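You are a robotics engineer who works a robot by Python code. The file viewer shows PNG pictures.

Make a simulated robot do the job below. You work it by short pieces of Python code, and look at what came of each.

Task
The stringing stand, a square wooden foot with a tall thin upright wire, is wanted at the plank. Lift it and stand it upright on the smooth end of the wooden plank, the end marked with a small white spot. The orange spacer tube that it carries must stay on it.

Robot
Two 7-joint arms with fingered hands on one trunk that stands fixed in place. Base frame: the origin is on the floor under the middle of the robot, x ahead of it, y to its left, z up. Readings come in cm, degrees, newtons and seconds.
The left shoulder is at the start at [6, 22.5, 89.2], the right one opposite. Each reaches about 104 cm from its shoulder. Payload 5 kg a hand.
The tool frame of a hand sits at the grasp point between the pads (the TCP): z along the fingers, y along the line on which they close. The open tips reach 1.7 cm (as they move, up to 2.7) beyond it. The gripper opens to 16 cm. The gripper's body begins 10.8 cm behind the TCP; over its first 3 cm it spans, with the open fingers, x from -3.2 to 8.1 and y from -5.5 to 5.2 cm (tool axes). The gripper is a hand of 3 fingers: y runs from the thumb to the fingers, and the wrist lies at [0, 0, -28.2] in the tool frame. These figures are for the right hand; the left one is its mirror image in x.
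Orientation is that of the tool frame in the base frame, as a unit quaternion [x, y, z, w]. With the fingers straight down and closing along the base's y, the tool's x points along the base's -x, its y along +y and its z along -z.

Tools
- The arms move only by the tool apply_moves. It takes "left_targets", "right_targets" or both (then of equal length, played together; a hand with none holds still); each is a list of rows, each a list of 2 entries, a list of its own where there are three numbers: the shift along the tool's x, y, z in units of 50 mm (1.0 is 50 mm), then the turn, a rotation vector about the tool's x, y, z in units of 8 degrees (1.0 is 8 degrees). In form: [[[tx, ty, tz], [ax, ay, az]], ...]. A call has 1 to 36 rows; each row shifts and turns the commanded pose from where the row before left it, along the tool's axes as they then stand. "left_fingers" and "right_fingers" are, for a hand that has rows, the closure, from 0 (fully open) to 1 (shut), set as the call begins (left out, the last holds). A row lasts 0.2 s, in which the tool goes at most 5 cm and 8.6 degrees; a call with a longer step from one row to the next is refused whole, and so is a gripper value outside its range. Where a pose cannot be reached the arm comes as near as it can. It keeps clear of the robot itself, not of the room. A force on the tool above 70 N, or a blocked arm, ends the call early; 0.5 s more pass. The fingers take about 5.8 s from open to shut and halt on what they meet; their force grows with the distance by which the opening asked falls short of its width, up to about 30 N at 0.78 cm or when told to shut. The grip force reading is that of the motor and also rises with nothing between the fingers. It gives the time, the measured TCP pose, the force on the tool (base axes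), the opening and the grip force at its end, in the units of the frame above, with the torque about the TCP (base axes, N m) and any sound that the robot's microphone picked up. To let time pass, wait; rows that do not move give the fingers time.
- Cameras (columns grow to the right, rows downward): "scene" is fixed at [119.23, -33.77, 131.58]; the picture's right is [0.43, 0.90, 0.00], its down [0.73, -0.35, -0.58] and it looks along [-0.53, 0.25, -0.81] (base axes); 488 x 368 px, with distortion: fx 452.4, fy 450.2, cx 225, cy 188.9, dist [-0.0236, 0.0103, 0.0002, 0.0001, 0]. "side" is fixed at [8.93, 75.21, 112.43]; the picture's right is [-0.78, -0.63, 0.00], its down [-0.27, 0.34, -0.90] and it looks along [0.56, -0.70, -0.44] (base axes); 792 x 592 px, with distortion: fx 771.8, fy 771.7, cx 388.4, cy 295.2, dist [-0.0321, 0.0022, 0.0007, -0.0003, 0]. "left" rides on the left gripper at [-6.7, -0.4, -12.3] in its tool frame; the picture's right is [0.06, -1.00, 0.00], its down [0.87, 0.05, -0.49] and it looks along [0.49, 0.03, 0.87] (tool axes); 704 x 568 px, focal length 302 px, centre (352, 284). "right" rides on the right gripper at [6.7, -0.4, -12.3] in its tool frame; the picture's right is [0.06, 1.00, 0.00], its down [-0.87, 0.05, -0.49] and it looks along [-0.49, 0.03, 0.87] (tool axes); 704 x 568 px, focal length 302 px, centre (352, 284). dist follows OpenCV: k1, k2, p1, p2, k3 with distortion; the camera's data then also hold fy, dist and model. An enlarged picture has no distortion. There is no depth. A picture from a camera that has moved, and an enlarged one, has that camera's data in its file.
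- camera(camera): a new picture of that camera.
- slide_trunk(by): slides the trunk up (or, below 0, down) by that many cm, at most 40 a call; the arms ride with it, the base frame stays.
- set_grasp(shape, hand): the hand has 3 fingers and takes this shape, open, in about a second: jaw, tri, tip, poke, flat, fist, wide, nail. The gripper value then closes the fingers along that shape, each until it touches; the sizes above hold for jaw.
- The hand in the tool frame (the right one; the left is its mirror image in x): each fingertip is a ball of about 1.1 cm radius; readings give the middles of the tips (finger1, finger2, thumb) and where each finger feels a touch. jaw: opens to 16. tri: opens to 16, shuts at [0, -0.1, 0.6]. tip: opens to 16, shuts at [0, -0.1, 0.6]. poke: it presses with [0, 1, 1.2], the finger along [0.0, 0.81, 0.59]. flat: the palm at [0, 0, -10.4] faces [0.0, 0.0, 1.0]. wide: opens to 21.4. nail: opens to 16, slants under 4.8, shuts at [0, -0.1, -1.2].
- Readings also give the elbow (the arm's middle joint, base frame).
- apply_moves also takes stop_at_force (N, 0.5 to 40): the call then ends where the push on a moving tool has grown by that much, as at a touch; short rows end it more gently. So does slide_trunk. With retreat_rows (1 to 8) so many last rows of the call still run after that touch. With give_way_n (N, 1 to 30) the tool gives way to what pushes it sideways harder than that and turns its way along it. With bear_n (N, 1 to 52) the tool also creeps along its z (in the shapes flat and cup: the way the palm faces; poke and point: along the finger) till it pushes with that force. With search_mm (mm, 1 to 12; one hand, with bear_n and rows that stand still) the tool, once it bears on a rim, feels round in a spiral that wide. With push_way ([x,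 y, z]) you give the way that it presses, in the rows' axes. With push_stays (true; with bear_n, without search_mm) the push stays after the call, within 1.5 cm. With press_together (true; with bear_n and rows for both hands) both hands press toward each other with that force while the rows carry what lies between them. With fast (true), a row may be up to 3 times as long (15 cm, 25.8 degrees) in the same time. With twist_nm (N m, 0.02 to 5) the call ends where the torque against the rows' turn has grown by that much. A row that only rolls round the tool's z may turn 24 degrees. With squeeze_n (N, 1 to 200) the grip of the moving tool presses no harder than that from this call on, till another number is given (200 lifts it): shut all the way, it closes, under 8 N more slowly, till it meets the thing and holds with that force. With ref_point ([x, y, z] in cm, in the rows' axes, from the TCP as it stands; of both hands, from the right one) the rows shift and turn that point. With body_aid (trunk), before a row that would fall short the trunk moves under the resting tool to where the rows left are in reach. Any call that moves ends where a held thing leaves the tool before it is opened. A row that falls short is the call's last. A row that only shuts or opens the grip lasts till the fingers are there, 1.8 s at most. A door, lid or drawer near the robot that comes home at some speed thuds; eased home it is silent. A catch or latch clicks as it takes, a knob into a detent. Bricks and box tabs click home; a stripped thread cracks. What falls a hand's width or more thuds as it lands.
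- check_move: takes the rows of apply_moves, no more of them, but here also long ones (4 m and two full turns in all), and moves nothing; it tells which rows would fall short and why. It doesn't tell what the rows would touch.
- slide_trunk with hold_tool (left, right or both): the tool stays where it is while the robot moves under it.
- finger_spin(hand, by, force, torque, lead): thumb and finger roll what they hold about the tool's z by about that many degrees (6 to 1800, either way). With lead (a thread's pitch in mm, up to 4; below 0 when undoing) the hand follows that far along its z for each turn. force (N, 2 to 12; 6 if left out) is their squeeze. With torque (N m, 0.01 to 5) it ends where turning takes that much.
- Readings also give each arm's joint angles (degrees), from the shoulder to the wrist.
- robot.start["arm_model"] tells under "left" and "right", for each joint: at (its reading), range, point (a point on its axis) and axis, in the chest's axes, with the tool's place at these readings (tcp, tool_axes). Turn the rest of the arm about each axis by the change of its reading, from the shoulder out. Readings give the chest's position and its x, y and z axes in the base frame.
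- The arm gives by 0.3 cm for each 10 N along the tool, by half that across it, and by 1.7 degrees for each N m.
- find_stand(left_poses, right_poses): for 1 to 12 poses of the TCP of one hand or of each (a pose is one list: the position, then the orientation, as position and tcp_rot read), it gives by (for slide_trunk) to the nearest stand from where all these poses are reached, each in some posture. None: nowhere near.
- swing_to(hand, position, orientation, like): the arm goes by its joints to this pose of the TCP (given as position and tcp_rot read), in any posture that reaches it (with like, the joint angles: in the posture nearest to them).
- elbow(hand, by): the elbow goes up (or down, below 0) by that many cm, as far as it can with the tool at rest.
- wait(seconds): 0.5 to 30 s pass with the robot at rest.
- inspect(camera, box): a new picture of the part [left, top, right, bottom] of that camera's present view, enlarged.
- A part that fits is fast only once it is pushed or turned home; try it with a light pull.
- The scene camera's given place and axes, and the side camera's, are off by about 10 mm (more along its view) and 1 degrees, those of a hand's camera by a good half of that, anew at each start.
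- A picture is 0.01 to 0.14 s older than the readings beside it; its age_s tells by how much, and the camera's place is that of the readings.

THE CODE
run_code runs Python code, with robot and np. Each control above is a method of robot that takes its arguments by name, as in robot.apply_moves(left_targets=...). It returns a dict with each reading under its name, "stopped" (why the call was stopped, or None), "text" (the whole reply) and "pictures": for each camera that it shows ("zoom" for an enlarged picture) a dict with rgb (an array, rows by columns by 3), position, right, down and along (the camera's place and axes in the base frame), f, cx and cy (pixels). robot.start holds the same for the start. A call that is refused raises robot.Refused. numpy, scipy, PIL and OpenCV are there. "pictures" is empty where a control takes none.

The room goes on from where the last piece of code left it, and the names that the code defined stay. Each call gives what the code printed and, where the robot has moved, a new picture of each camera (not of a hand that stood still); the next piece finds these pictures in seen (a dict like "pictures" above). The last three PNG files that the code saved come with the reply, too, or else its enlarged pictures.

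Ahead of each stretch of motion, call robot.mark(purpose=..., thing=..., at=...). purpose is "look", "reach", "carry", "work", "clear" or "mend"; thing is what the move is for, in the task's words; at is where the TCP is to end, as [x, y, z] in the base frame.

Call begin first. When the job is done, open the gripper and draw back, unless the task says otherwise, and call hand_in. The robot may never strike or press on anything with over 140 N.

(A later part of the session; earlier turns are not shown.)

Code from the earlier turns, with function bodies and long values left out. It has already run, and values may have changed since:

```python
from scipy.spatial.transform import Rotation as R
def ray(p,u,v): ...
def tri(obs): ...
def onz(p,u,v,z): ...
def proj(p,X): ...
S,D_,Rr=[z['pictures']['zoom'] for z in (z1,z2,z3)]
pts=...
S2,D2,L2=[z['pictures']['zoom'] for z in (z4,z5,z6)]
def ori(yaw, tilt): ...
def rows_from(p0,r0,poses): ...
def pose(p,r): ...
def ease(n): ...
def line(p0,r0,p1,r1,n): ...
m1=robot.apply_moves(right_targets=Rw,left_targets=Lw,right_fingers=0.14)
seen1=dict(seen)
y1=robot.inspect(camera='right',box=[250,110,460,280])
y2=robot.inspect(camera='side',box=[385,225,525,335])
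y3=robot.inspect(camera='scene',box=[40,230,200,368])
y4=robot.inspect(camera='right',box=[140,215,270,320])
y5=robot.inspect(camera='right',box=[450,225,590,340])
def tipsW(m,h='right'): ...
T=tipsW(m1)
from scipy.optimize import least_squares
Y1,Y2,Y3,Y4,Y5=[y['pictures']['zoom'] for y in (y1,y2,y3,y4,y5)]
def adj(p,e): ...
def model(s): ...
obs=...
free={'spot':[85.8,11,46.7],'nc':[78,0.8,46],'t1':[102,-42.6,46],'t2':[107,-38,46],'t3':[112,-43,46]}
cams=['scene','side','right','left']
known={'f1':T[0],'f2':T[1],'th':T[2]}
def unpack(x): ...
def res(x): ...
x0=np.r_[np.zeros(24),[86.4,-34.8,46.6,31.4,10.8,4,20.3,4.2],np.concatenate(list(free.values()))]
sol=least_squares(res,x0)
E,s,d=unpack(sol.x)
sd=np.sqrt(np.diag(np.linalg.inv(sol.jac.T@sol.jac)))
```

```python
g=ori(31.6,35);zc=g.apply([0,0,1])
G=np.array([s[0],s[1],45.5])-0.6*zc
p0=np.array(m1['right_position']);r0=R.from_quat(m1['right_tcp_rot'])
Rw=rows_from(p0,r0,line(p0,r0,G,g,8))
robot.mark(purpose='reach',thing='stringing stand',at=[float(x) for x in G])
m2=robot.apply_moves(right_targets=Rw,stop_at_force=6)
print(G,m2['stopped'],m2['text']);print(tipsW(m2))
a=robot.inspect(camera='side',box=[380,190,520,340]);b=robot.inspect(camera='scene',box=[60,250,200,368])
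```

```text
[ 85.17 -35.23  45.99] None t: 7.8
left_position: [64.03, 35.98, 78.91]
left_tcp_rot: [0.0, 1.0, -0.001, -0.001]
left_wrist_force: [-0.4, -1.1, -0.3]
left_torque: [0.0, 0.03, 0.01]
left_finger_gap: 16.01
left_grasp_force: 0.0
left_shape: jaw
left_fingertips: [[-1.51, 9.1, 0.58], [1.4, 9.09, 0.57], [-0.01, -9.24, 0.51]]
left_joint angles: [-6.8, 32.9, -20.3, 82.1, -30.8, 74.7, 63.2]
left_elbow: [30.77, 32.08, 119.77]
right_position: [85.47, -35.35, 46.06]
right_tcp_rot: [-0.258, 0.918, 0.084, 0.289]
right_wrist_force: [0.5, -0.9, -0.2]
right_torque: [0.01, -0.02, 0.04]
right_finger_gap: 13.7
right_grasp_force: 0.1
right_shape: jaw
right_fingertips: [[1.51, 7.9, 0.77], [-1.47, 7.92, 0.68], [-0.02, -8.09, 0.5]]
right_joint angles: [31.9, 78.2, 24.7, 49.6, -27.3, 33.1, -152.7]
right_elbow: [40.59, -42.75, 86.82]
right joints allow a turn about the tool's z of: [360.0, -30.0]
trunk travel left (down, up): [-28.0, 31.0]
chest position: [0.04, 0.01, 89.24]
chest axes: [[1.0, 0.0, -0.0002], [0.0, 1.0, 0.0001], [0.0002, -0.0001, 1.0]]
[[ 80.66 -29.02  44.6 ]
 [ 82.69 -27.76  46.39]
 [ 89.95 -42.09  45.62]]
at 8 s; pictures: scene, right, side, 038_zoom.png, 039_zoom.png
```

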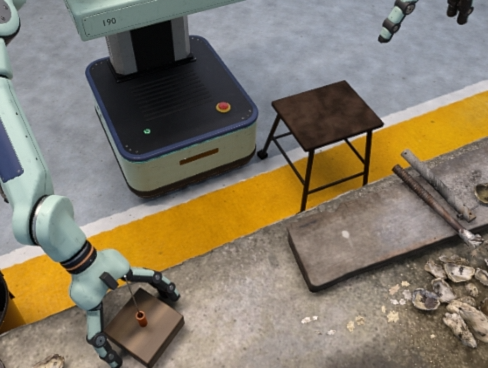

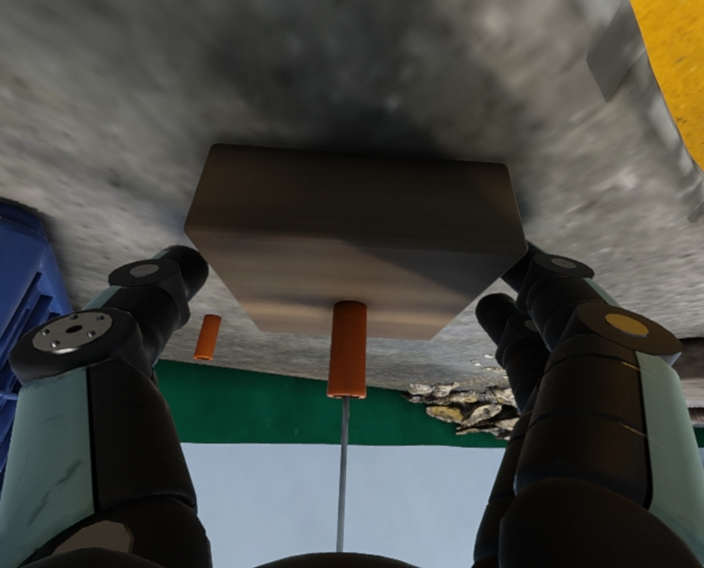

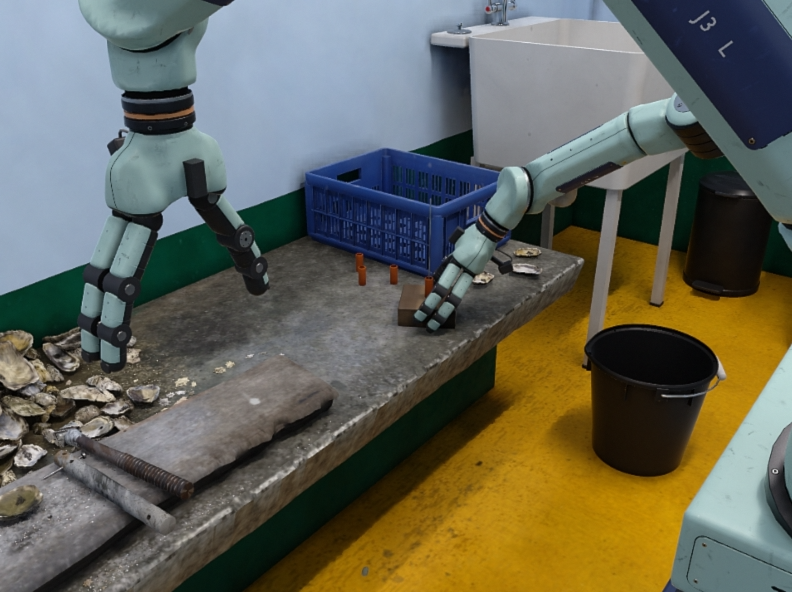

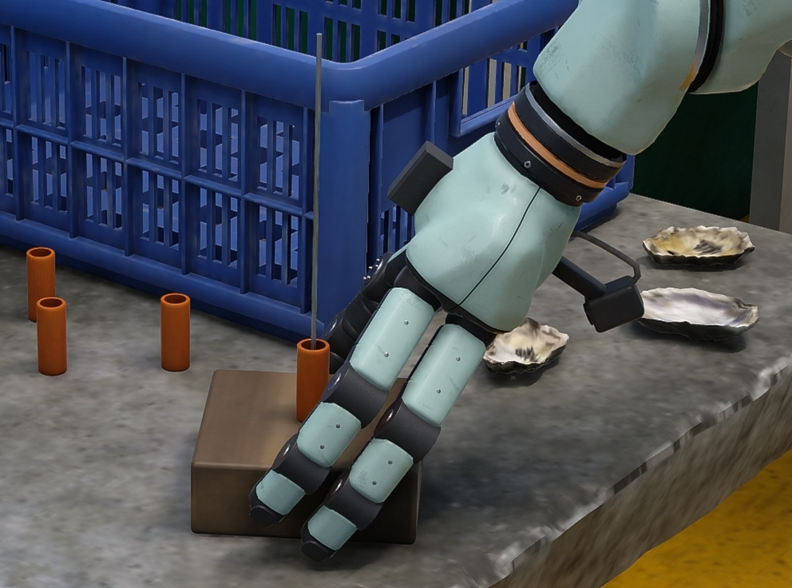

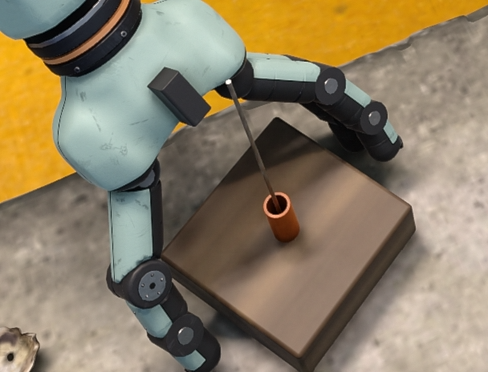

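```python
pc=adj(seen['right'],E['right']);print({k:proj(pc,d[k]) for k in ('A','B','C','D','Ab','Db','tube')})
seen2=dict(seen)
Z=[[0,0,0],[0,0,0]]
robot.mark(purpose='reach',thing='stringing stand',at=[float(x) for x in G])
m3=robot.apply_moves(right_targets=[Z],right_fingers=1.0,squeeze_n=20)
print(m3['stopped'],m3['text']);print(tipsW(m3))
a=robot.inspect(camera='side',box=[380,190,520,340]);b=robot.inspect(camera='scene',box=[60,250,200,368])
```

```text
{'A': array([536.64, 259.99]), 'B': array([433.43, 343.92]), 'C': array([262.34, 334.78]), 'D': array([186.12, 237.69]), 'Ab': array([514.25, 171.26]), 'Db': array([214.84, 149.23]), 'tube': array([350.32, 403.39])}
None t: 10.4
left_position: [64.02, 35.98, 78.91]
left_tcp_rot: [0.0, 1.0, -0.001, -0.001]
left_wrist_force: [-0.3, -0.4, -0.4]
left_mean force: [-0.13, 0.17, 0.06]
left_torque: [0.01, -0.01, 0.04]
left_finger_gap: 16.01
left_grasp_force: 0.0
left_shape: jaw
left_fingertips: [[-1.51, 9.1, 0.58], [1.4, 9.09, 0.57], [-0.01, -9.24, 0.51]]
left_joint angles: [-6.8, 33.0, -20.3, 82.1, -30.8, 74.7, 63.2]
left_elbow: [30.77, 32.08, 119.77]
right_position: [85.45, -35.37, 46.08]
right_tcp_rot: [-0.258, 0.918, 0.084, 0.289]
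right_wrist_force: [-0.1, 0.2, 0.1]
right_mean force: [0.03, 0.24, -0.05]
right_torque: [-0.04, -0.04, -0.01]
right_finger_gap: 10.64
right_grasp_force: 20.3
right_shape: jaw
right_fingertips: [[1.58, 6.31, 0.72], [-1.55, 6.44, 0.65], [-0.08, -6.32, 0.52]]
right_touch: [[1.52, 5.55, 0.68], [-1.48, 5.61, 0.64], [0.06, -5.4, 0.39]]
right_joint angles: [32.0, 78.1, 24.7, 49.7, -27.3, 32.9, -152.6]
right_elbow: [40.87, -42.77, 87.14]
right joints allow a turn about the tool's z of: [360.0, -30.0]
trunk travel left (down, up): [-28.0, 31.0]
chest position: [0.03, 0.02, 89.24]
chest axes: [[1.0, 0.0, -0.0001], [0.0, 1.0, 0.0], [0.0001, 0.0, 1.0]]
[[ 81.4  -30.44  44.62]
 [ 83.49 -29.02  46.47]
 [ 89.06 -40.57  45.67]]
at 10 s; pictures: scene, right, side, 042_zoom.png, 043_zoom.png
```

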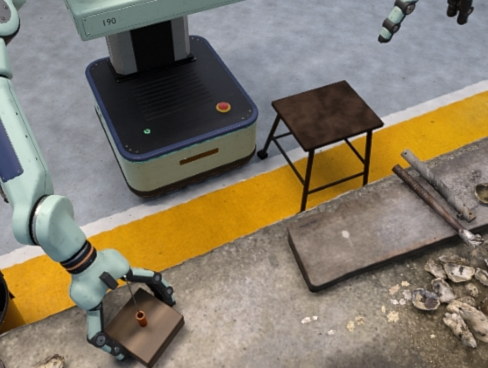

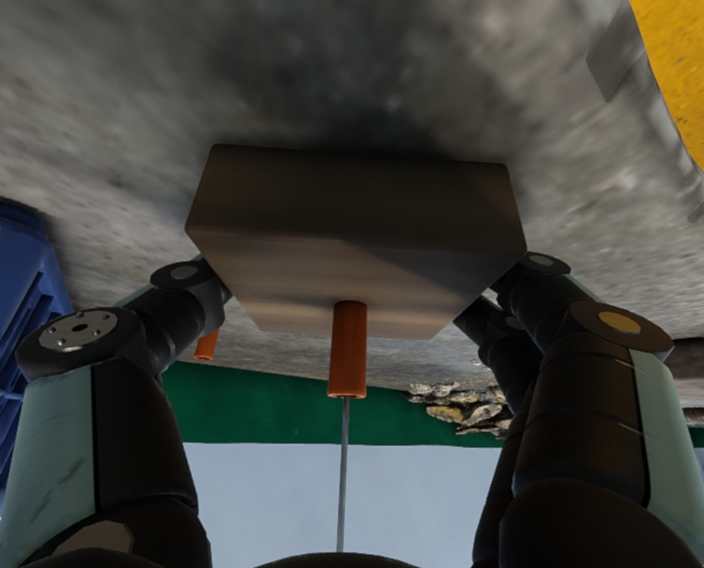

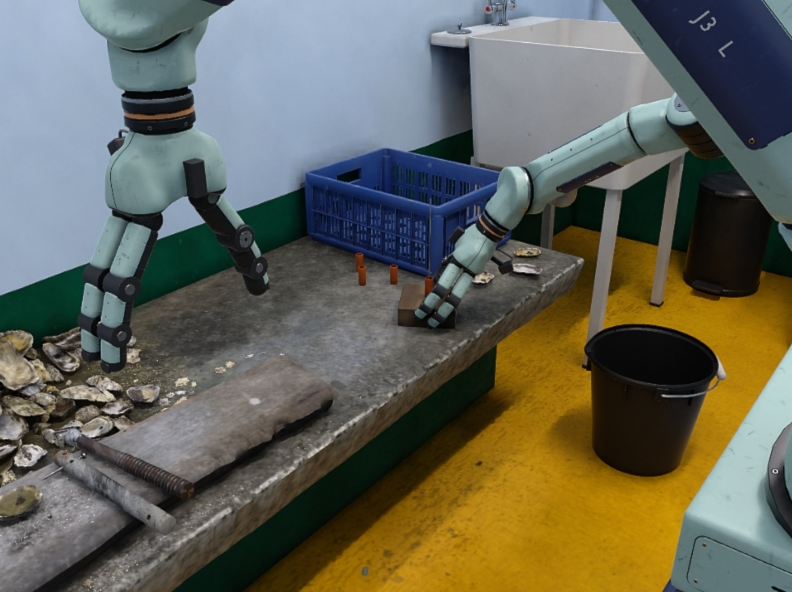

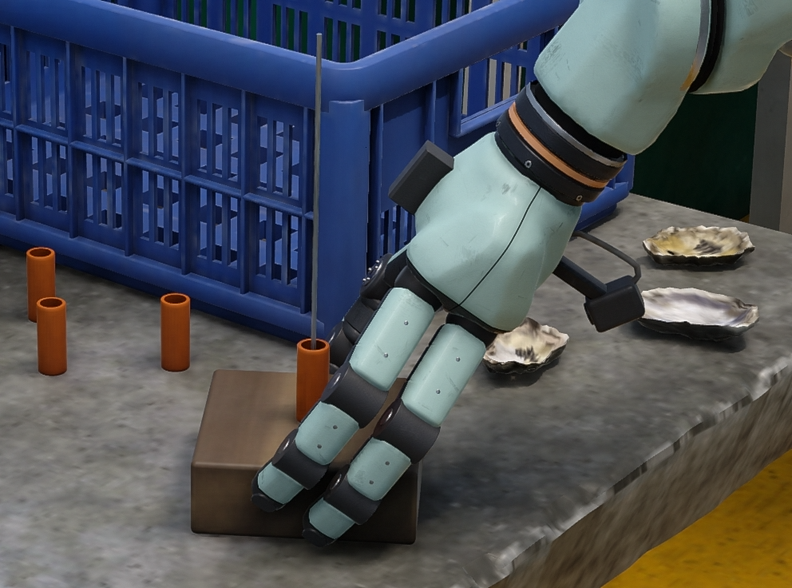

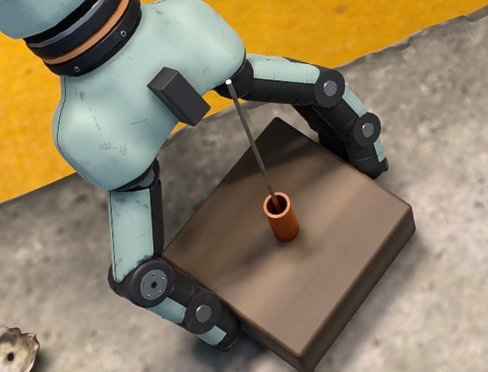

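```python
Sa=adj(S2,E['scene']);Da=adj(D2,E['side']);La=adj(L2,E['left'])
print('scene',[onz(Sa,*uv,47.0) for uv in [(38,178),(108,333),(240,283),(488,198),(340,62),(191,196),(165,138)]])
print('side',[onz(Da,*uv,47.0) for uv in [(738,190),(537,52),(330,150),(0,315),(448,210),(520,290),(385,408)]])
UP=G+[0,0,7.0]
Rw=rows_from(G,g,line(G,g,UP,g,6))
robot.mark(purpose='carry',thing='stringing stand',at=[float(x) for x in UP])
m4=robot.apply_moves(right_targets=Rw)
print(m4['stopped'],m4['text'])
a=robot.inspect(camera='side',box=[370,160,520,340])
```

```text
scene [array([78.3 ,  0.24, 47.  ]), array([92.52, -1.84, 47.  ]), array([93.3 ,  9.66, 47.  ]), array([95.53, 32.47, 47.  ]), array([79.15, 30.46, 47.  ]), array([85.1 , 10.68, 47.  ]), array([79.4 , 11.93, 47.  ])]
side [array([76.31,  1.44, 47.  ]), array([92.17, -1.72, 47.  ]), array([93.3 , 10.37, 47.  ]), array([94.3 , 27.23, 47.  ]), array([85.37, 10.46, 47.  ]), array([78.5 , 12.76, 47.  ]), array([76.98, 21.6 , 47.  ])]
None t: 12.0
left_position: [64.03, 35.97, 78.91]
left_tcp_rot: [0.0, 1.0, -0.001, -0.001]
left_wrist_force: [0.7, 0.4, 0.8]
left_torque: [0.01, 0.02, -0.01]
left_finger_gap: 16.01
left_grasp_force: 0.1
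left_shape: jaw
left_fingertips: [[-1.51, 9.1, 0.58], [1.4, 9.09, 0.57], [-0.01, -9.24, 0.51]]
left_joint angles: [-6.8, 33.0, -20.3, 82.1, -30.8, 74.7, 63.2]
left_elbow: [30.77, 32.08, 119.77]
right_position: [85.31, -35.21, 53.02]
right_tcp_rot: [-0.258, 0.918, 0.083, 0.289]
right_wrist_force: [0.0, 0.5, -3.2]
right_torque: [-0.02, 0.03, -0.01]
right_finger_gap: 10.56
right_grasp_force: 20.4
right_shape: jaw
right_fingertips: [[1.58, 6.31, 0.72], [-1.55, 6.44, 0.65], [-0.08, -6.32, 0.52]]
right_touch: [[1.51, 5.59, 0.7], [-1.55, 5.64, 0.7], [0.02, -5.36, 0.47]]
right_joint angles: [31.1, 69.5, 23.8, 57.3, -27.3, 33.6, -148.6]
right_elbow: [40.05, -43.85, 92.83]
right joints allow a turn about the tool's z of: [360.0, -30.0]
trunk travel left (down, up): [-28.0, 31.0]
chest position: [0.05, 0.01, 89.24]
chest axes: [[1.0, 0.0, -0.0003], [0.0, 1.0, 0.0001], [0.0003, -0.0001, 1.0]]
at 12 s; pictures: scene, right, side, 046_zoom.png
```

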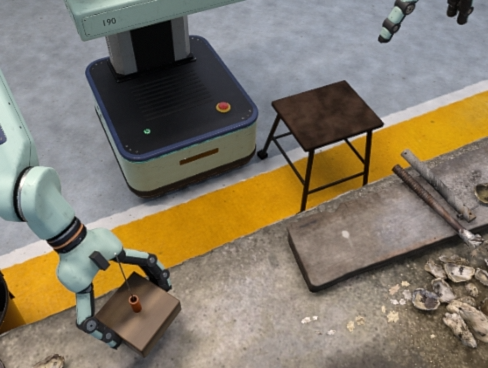

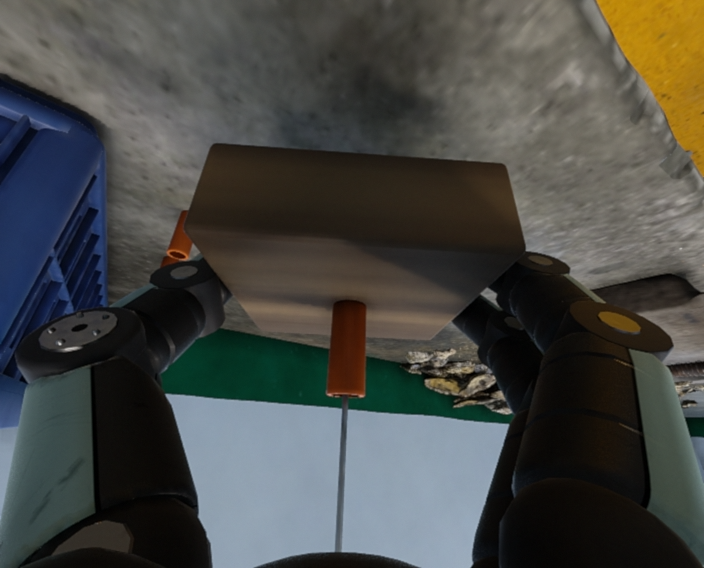

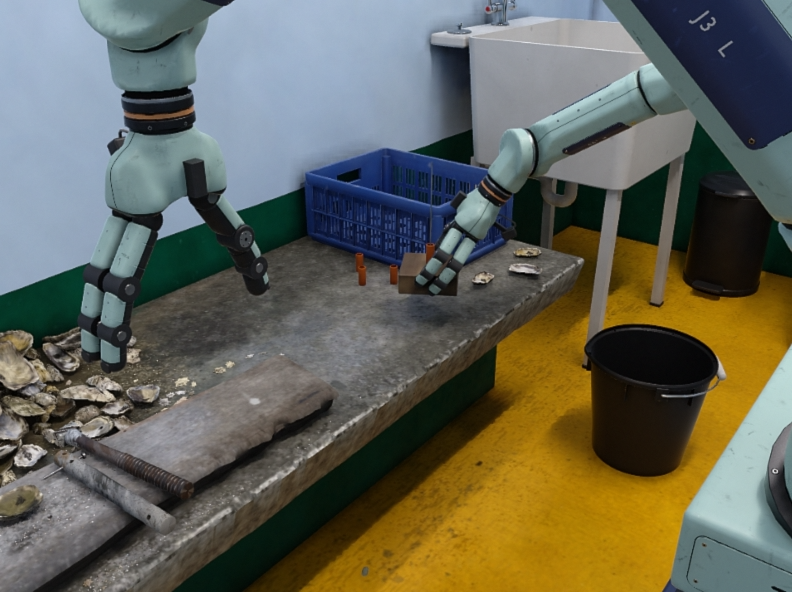

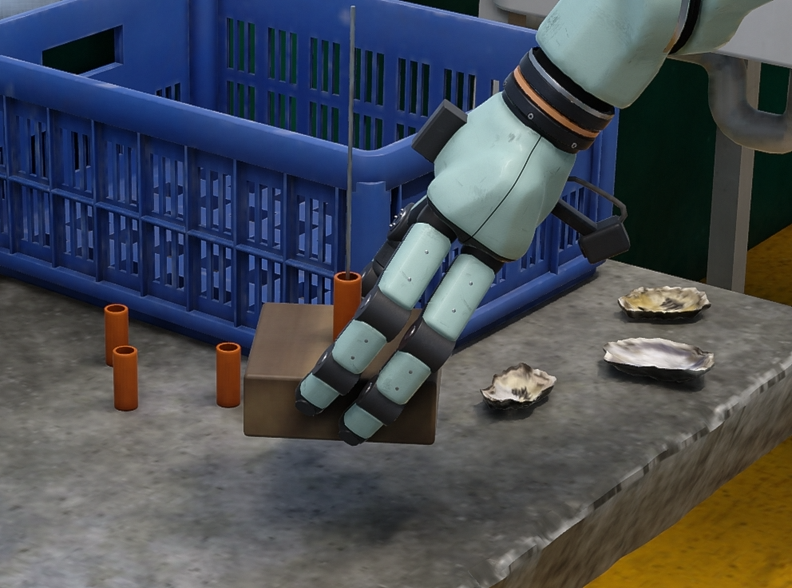

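```python
h=ori(-2,35);zh=h.apply([0,0,1])
HOV=np.array([85.2,10.5,52.0])
n=20
ps=line(UP,g,HOV,h,n);e=ease(n)
ps=[(p+np.array([0,0,3.0*np.sin(np.pi*t)]),r) for (p,r),t in zip(ps,e)]
Rw=rows_from(UP,g,ps)
print(max(np.linalg.norm(r[0]) for r in Rw))
c=robot.check_move(right_targets=rows_from(UP,g,ps+[(HOV-[0,0,3],h),(HOV-[0,0,2]-14*zh,h)]));print(c['text'])
assert 'every row is in reach' in c['text']
robot.mark(purpose='carry',thing='stringing stand',at=[float(x) for x in HOV])
m5=robot.apply_moves(right_targets=Rw)
print(m5['stopped'],m5['text'])
a=robot.inspect(camera='side',box=[150,250,400,470]);b=robot.inspect(camera='scene',box=[270,150,440,300])
```

```text
0.6049738663676277
every row is in reach
right fingertips at the last pose, as now bent (base frame): [[76.9, 17.3, 60.1], [79.4, 17.2, 61.8], [77.6, 4.6, 61.1]]
None t: 16.4
left_position: [64.04, 36.0, 78.89]
left_tcp_rot: [0.0, 1.0, -0.001, -0.001]
left_wrist_force: [-1.1, 0.0, 0.1]
left_torque: [-0.02, 0.01, -0.05]
left_finger_gap: 16.01
left_grasp_force: 0.1
left_shape: jaw
left_fingertips: [[-1.51, 9.1, 0.58], [1.4, 9.09, 0.57], [-0.01, -9.24, 0.51]]
left_joint angles: [-6.8, 32.9, -20.3, 82.1, -30.8, 74.7, 63.2]
left_elbow: [30.77, 32.08, 119.77]
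right_position: [85.56, 10.47, 51.97]
right_tcp_rot: [0.02, 0.953, -0.003, 0.302]
right_wrist_force: [0.3, -0.8, -3.4]
right_torque: [-0.03, 0.01, -0.01]
right_finger_gap: 10.55
right_grasp_force: 19.6
right_shape: jaw
right_fingertips: [[1.58, 6.31, 0.72], [-1.55, 6.44, 0.65], [-0.08, -6.32, 0.52]]
right_touch: [[1.49, 5.59, 0.66], [-1.46, 5.63, 0.73], [-0.02, -5.43, 0.52]]
right_joint angles: [-37.9, 95.4, -44.2, 44.1, 3.9, 30.4, -63.6]
right_elbow: [39.15, 0.47, 90.63]
right joints allow a turn about the tool's z of: [260.0, -130.0]
trunk travel left (down, up): [-28.0, 31.0]
chest position: [0.06, 0.04, 89.24]
chest axes: [[1.0, 0.0, -0.0005], [0.0, 1.0, -0.0002], [0.0005, 0.0002, 1.0]]
at 16 s; pictures: scene, right, side, 050_zoom.png, 051_zoom.png
```

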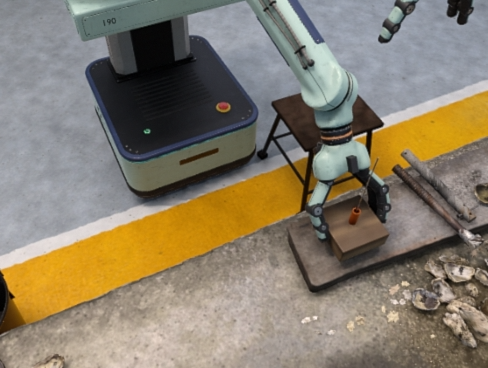

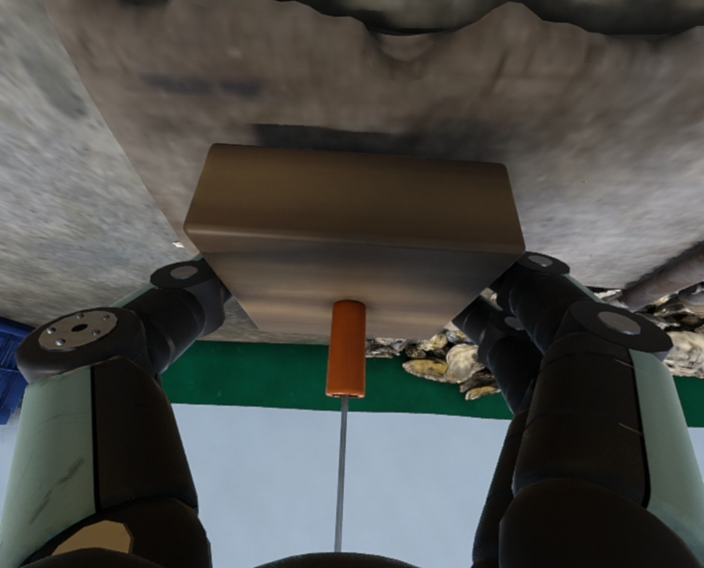

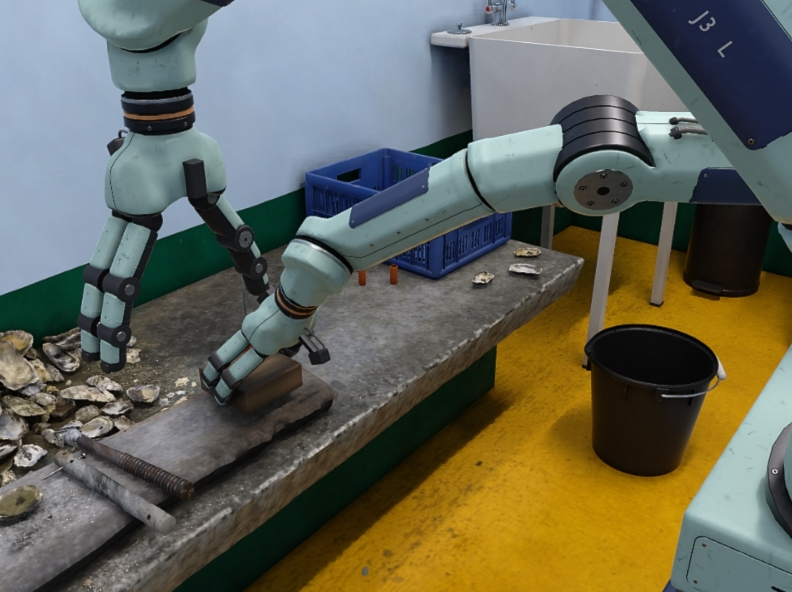

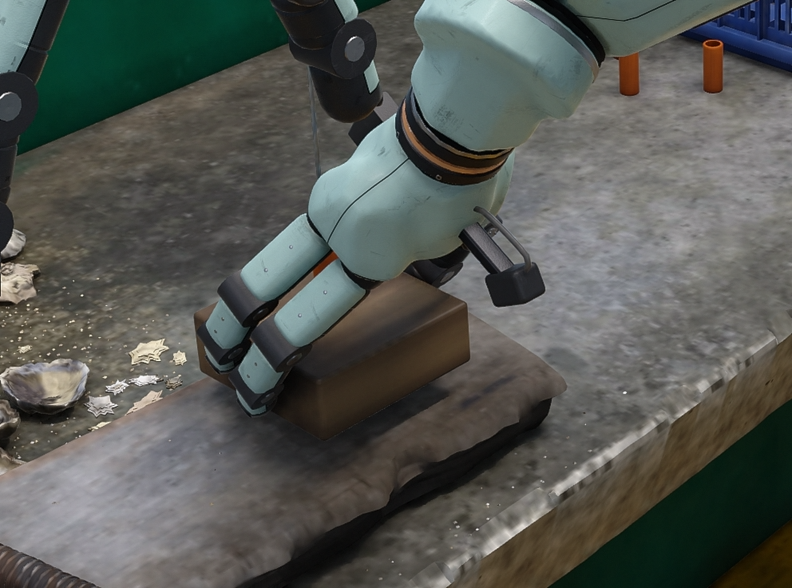

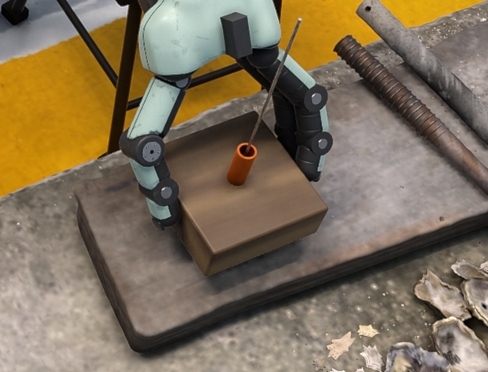

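```python
zs=[0.5,1.0,1.35,1.6]+list(1.6+0.17*np.arange(1,11))
Rw=rows_from(HOV,h,[(HOV-[0,0,z],h) for z in zs])
robot.mark(purpose='carry',thing='stringing stand',at=[85.3,10.5,49.9])
m6=robot.apply_moves(right_targets=Rw,stop_at_force=3.0)
print(m6['stopped'],m6['text'])
a=robot.inspect(camera='side',box=[150,250,400,470]);b=robot.inspect(camera='scene',box=[270,150,440,300])
```

```text
stopped in row 9 (right hand): the force on the tool changed by as much as was asked; the commanded pose now lies on the row's line, as far along as the tool got t: 18.8
left_position: [64.03, 36.0, 78.89]
left_tcp_rot: [0.0, 1.0, -0.001, -0.001]
left_wrist_force: [0.4, -0.1, 0.2]
left_torque: [-0.02, 0.02, 0.01]
left_finger_gap: 16.01
left_grasp_force: 0.1
left_shape: jaw
left_fingertips: [[-1.51, 9.1, 0.58], [1.4, 9.09, 0.57], [-0.01, -9.24, 0.51]]
left_joint angles: [-6.8, 33.0, -20.3, 82.1, -30.8, 74.7, 63.2]
left_elbow: [30.77, 32.08, 119.77]
right_position: [85.53, 10.53, 50.04]
right_tcp_rot: [0.019, 0.953, -0.004, 0.302]
right_wrist_force: [0.5, 0.0, -2.7]
right_torque: [-0.11, 0.0, -0.01]
right_finger_gap: 10.49
right_grasp_force: 20.3
right_shape: jaw
right_fingertips: [[1.58, 6.31, 0.72], [-1.55, 6.44, 0.65], [-0.08, -6.32, 0.52]]
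right_touch: [[1.51, 5.59, 0.65], [-1.44, 5.6, 0.66], [-0.01, -5.43, 0.51]]
right_joint angles: [-36.8, 97.9, -44.6, 41.3, 3.5, 30.5, -62.3]
right_elbow: [38.85, 0.33, 88.69]
right joints allow a turn about the tool's z of: [260.0, -130.0]
trunk travel left (down, up): [-28.0, 31.0]
chest position: [0.04, 0.04, 89.24]
chest axes: [[1.0, 0.0, -0.0003], [0.0, 1.0, -0.0002], [0.0003, 0.0002, 1.0]]
stopped in row 9 (right hand): the force on the tool changed by as much as was asked; the commanded pose now lies on the row's line, as far along as the tool got
at 19 s; pictures: scene, right, side, 054_zoom.png, 055_zoom.png
```

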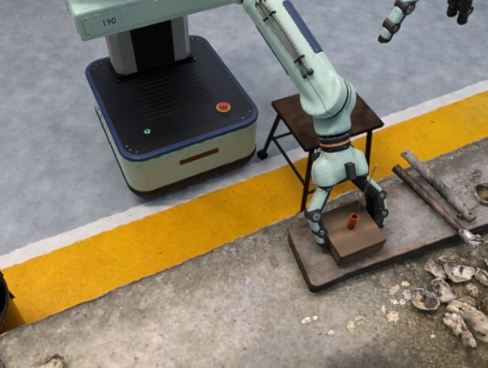

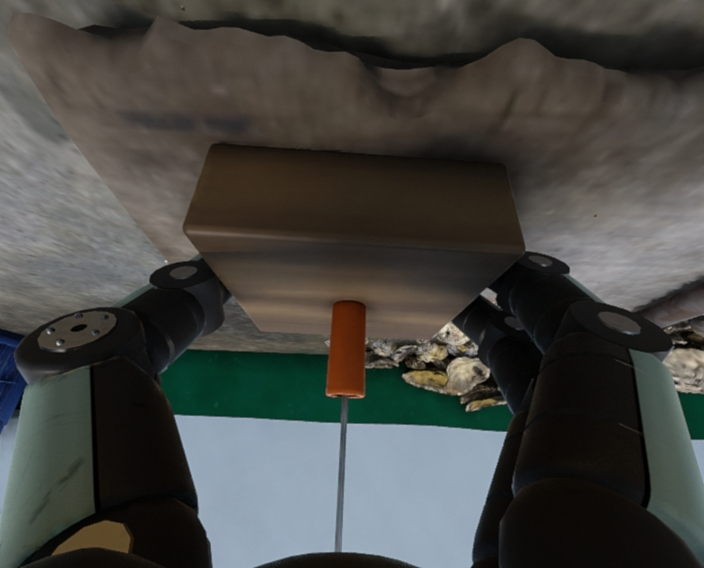

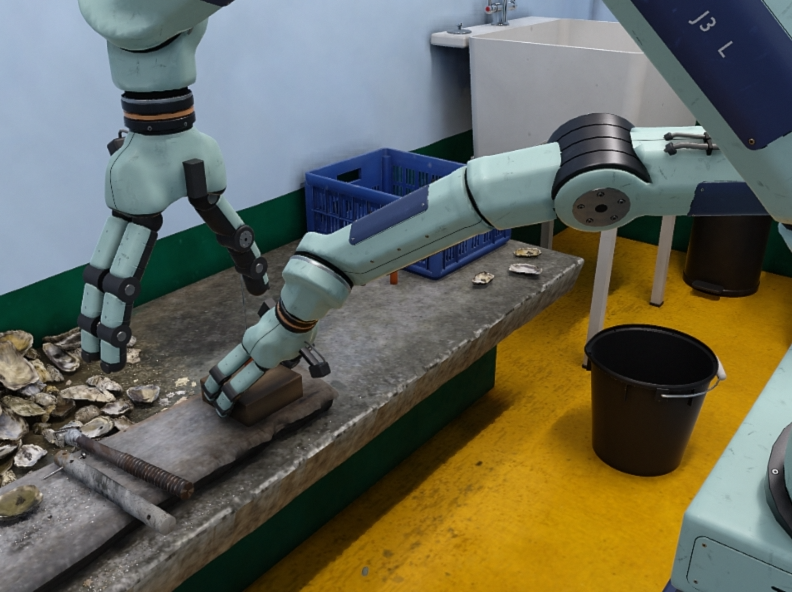

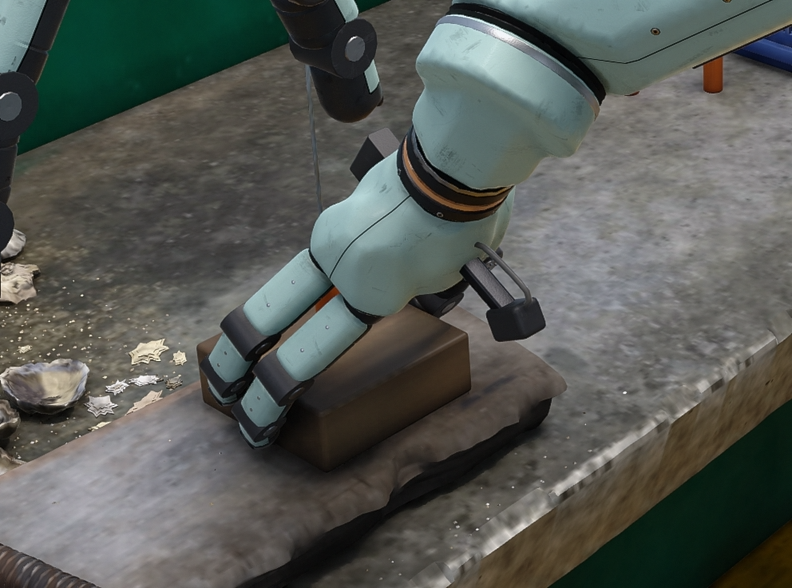

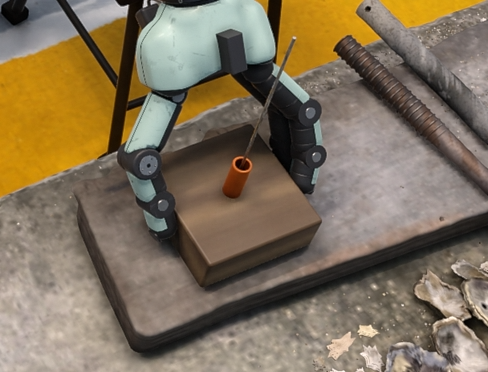

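```python
p6=np.array(m6['right_position'])
m7=robot.apply_moves(right_targets=rows_from(p6,h,[(p6-[0,0,0.12],h)]))
print(m7['stopped'],m7['right_position'],m7['right_wrist_force'],m7['right_torque'])
if m7['right_wrist_force'][2]>-1.3:
    robot.mark(purpose='clear',thing='stringing stand',at=[float(x) for x in m7['right_position']])
    m8=robot.apply_moves(right_targets=[Z],right_fingers=0.12)
    print(m8['stopped'],m8['text'])
a=robot.inspect(camera='side',box=[150,250,400,470]);b=robot.inspect(camera='scene',box=[270,150,440,300])
```

```text
None [85.53, 10.54, 50.02] [-0.8, -0.4, -0.2] [-0.07, 0.01, 0.01]
None t: 20.7
left_position: [64.02, 36.0, 78.91]
left_tcp_rot: [0.0, 1.0, -0.001, -0.001]
left_wrist_force: [0.6, 0.8, -0.1]
left_mean force: [0.05, -0.02, 0.2]
left_torque: [0.01, 0.02, 0.04]
left_finger_gap: 16.01
left_grasp_force: 0.0
left_shape: jaw
left_fingertips: [[-1.51, 9.1, 0.58], [1.4, 9.09, 0.57], [-0.01, -9.24, 0.51]]
left_joint angles: [-6.8, 33.0, -20.3, 82.1, -30.8, 74.7, 63.2]
left_elbow: [30.77, 32.08, 119.77]
right_position: [85.52, 10.59, 49.96]
right_tcp_rot: [0.02, 0.953, -0.005, 0.303]
right_wrist_force: [0.1, -0.8, 0.5]
right_mean force: [-0.35, 0.28, 0.38]
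right_torque: [-0.02, -0.03, -0.03]
right_finger_gap: 14.03
right_grasp_force: 0.0
right_shape: jaw
right_fingertips: [[1.47, 8.05, 0.61], [-1.46, 8.04, 0.6], [0.01, -8.32, 0.53]]
right_joint angles: [-36.6, 98.2, -44.6, 40.8, 3.4, 30.7, -62.3]
right_elbow: [38.83, 0.35, 88.51]
right joints allow a turn about the tool's z of: [260.0, -130.0]
trunk travel left (down, up): [-28.0, 31.0]
chest position: [0.03, 0.03, 89.24]
chest axes: [[1.0, 0.0, -0.0001], [0.0, 1.0, -0.0001], [0.0001, 0.0001, 1.0]]
at 21 s; pictures: scene, right, side, 059_zoom.png, 060_zoom.png
```

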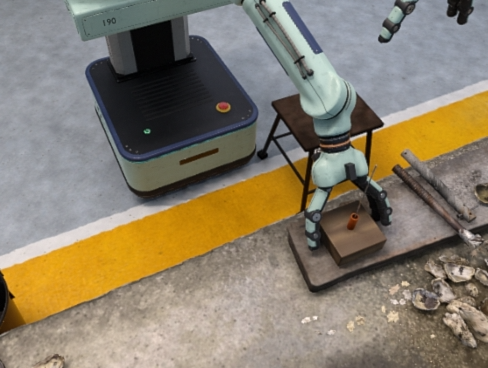

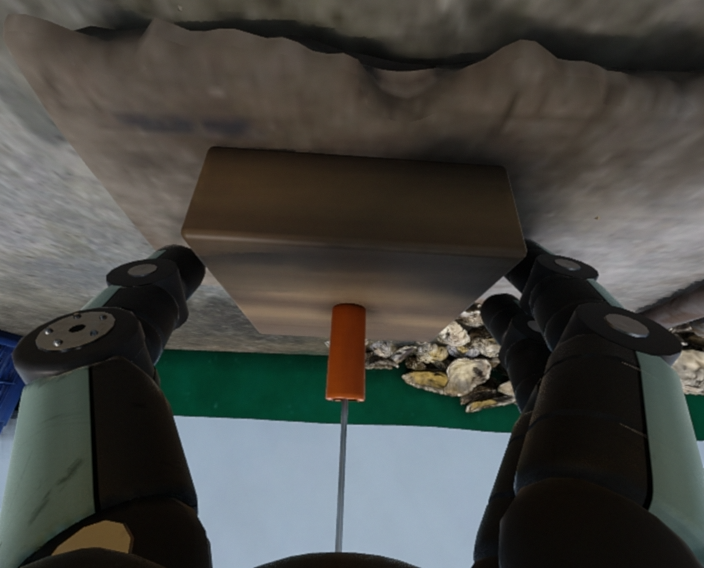

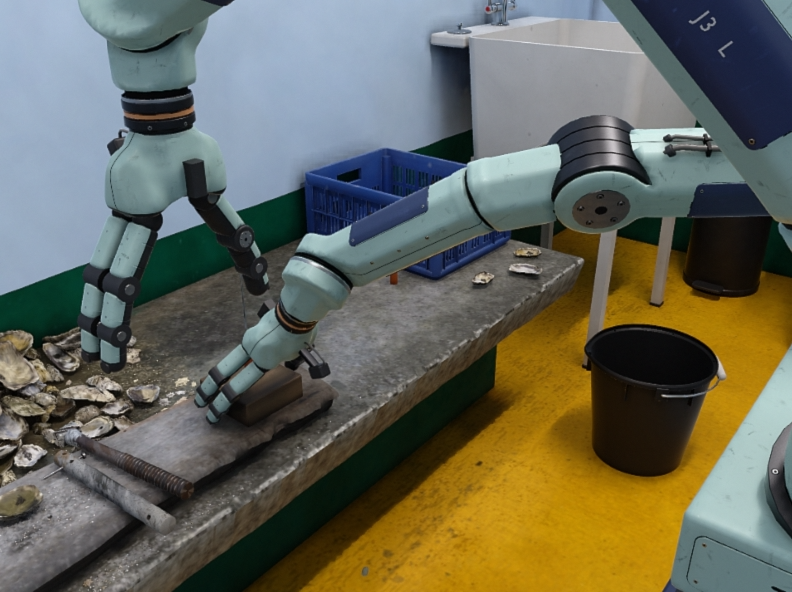

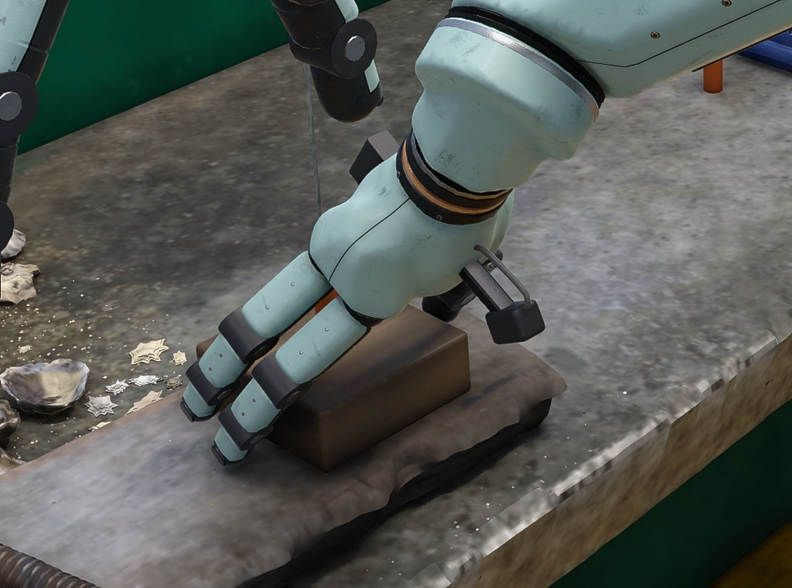

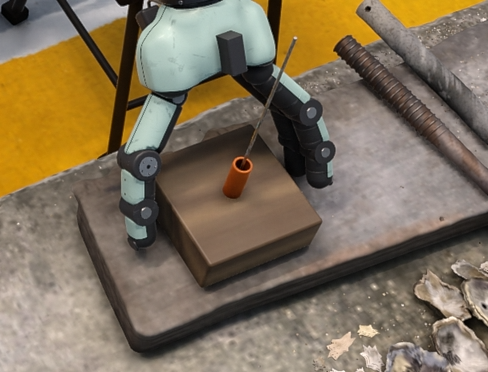

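```python
p8=np.array(m8['right_position'])
OUT=p8+np.array([-16,0.5,15.])
Rw=rows_from(p8,h,line(p8,h,OUT,h,10))
c=robot.check_move(right_targets=Rw);print(c['text'])
assert 'every row is in reach' in c['text']
robot.mark(purpose='clear',thing='stringing stand',at=[float(x) for x in OUT])
m9=robot.apply_moves(right_targets=Rw,right_fingers=0.0)
print(m9['stopped'],m9['text'])
a=robot.inspect(camera='side',box=[150,250,400,470]);b=robot.inspect(camera='scene',box=[270,150,440,300])
```

```text
every row is in reach
right fingertips at the last pose, as now bent (base frame): [[69.0, 19.2, 63.6], [71.4, 19.1, 65.3], [69.5, 2.8, 64.5]]
None t: 23.1
left_position: [64.02, 36.0, 78.9]
left_tcp_rot: [0.0, 1.0, -0.001, -0.001]
left_wrist_force: [-0.5, -0.3, 0.1]
left_torque: [0.0, 0.0, 0.03]
left_finger_gap: 16.01
left_grasp_force: 0.1
left_shape: jaw
left_fingertips: [[-1.51, 9.1, 0.58], [1.4, 9.09, 0.57], [-0.01, -9.24, 0.51]]
left_joint angles: [-6.8, 33.0, -20.3, 82.1, -30.8, 74.7, 63.2]
left_elbow: [30.77, 32.08, 119.77]
right_position: [69.44, 10.98, 64.8]
right_tcp_rot: [0.019, 0.953, -0.003, 0.303]
right_wrist_force: [0.4, -0.3, -0.9]
right_torque: [-0.01, -0.03, -0.01]
right_finger_gap: 15.98
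right_grasp_force: 0.0
right_shape: jaw
right_fingertips: [[1.54, 9.11, 0.62], [-1.54, 9.14, 0.52], [0.06, -9.21, 0.49]]
right_joint angles: [-62.5, 71.1, -43.9, 92.0, 5.3, 14.0, -56.7]
right_elbow: [26.29, 5.12, 110.27]
right joints allow a turn about the tool's z of: [290.0, -170.0]
trunk travel left (down, up): [-28.0, 31.0]
chest position: [0.03, 0.03, 89.24]
chest axes: [[1.0, 0.0, -0.0002], [0.0, 1.0, -0.0002], [0.0002, 0.0002, 1.0]]
at 23 s; pictures: scene, right, side, 064_zoom.png, 065_zoom.png
```

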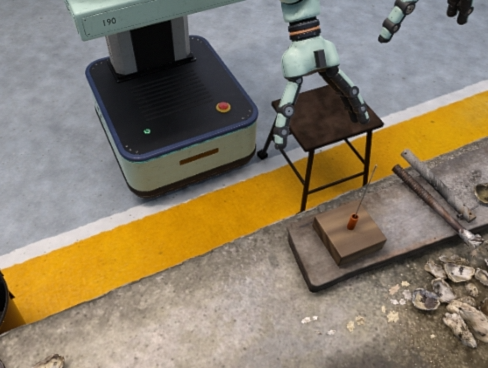

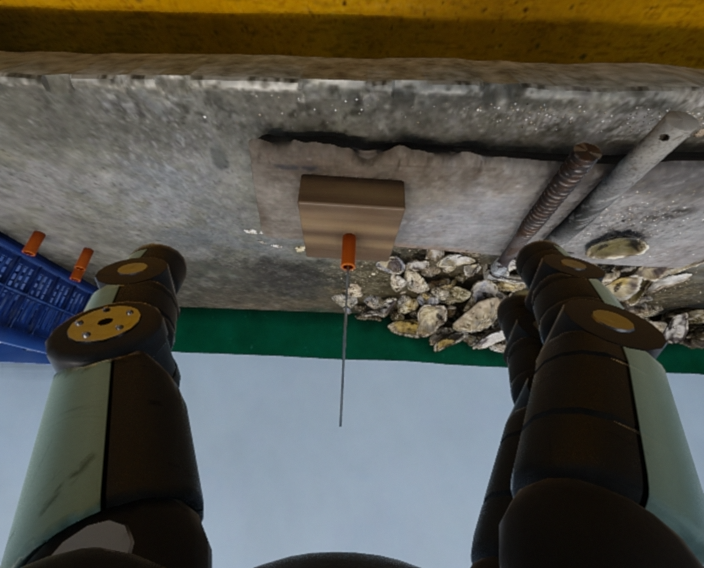

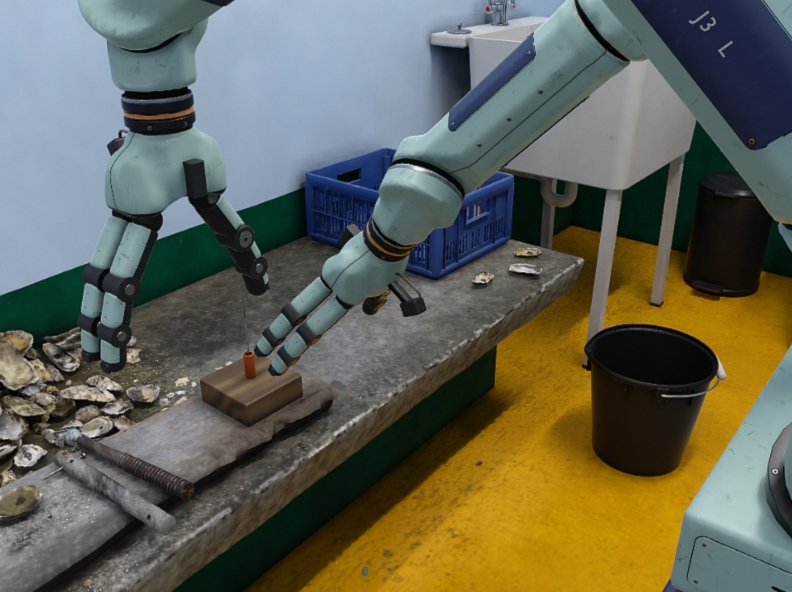

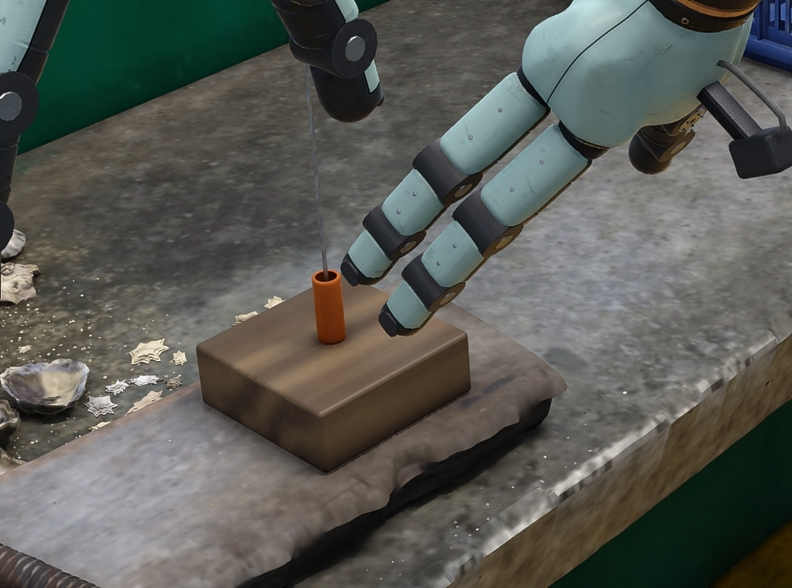

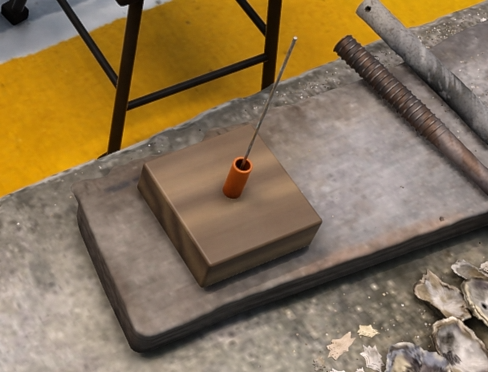

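```python
A_=adj(a['pictures']['zoom'],E['side']);B_=adj(b['pictures']['zoom'],E['scene']);C_=adj(seen['right'],E['right'])
wt=tri([(B_,295.5,38),(C_,340.5,426)]);tb=tri([(A_,326,276),(B_,242,164),(C_,347.5,266)])
print(wt,tb,'tilt',np.degrees(np.arctan2(np.linalg.norm((wt[0]-tb[0])[:2]),(wt[0]-tb[0])[2])),'spot',d['spot'])
print(tri([(A_,321,415),(B_,249,123),(C_,405,208)]),tri([(A_,467,334),(B_,143,164),(C_,298,201)]),tri([(A_,196,345),(B_,323,221),(C_,388,261)]))
```

```text
(array([85.69, 10.62, 70.79]), [0.01, 0.01]) (array([85.72, 10.46, 54.97]), [0.19, 0.02, 0.19]) tilt 0.5649692080433637 spot [85.19 10.62 47.15]
(array([80.52, 16.  , 50.89]), [0.19, 0.08, 0.19]) (array([80.22,  5.29, 50.79]), [0.17, 0.07, 0.18]) (array([91.34, 15.63, 50.91]), [0.19, 0.07, 0.2])
at 23 s; pictures: none, as the robot has not moved
```

Request:
hand_in()

```text
Handed in.
```

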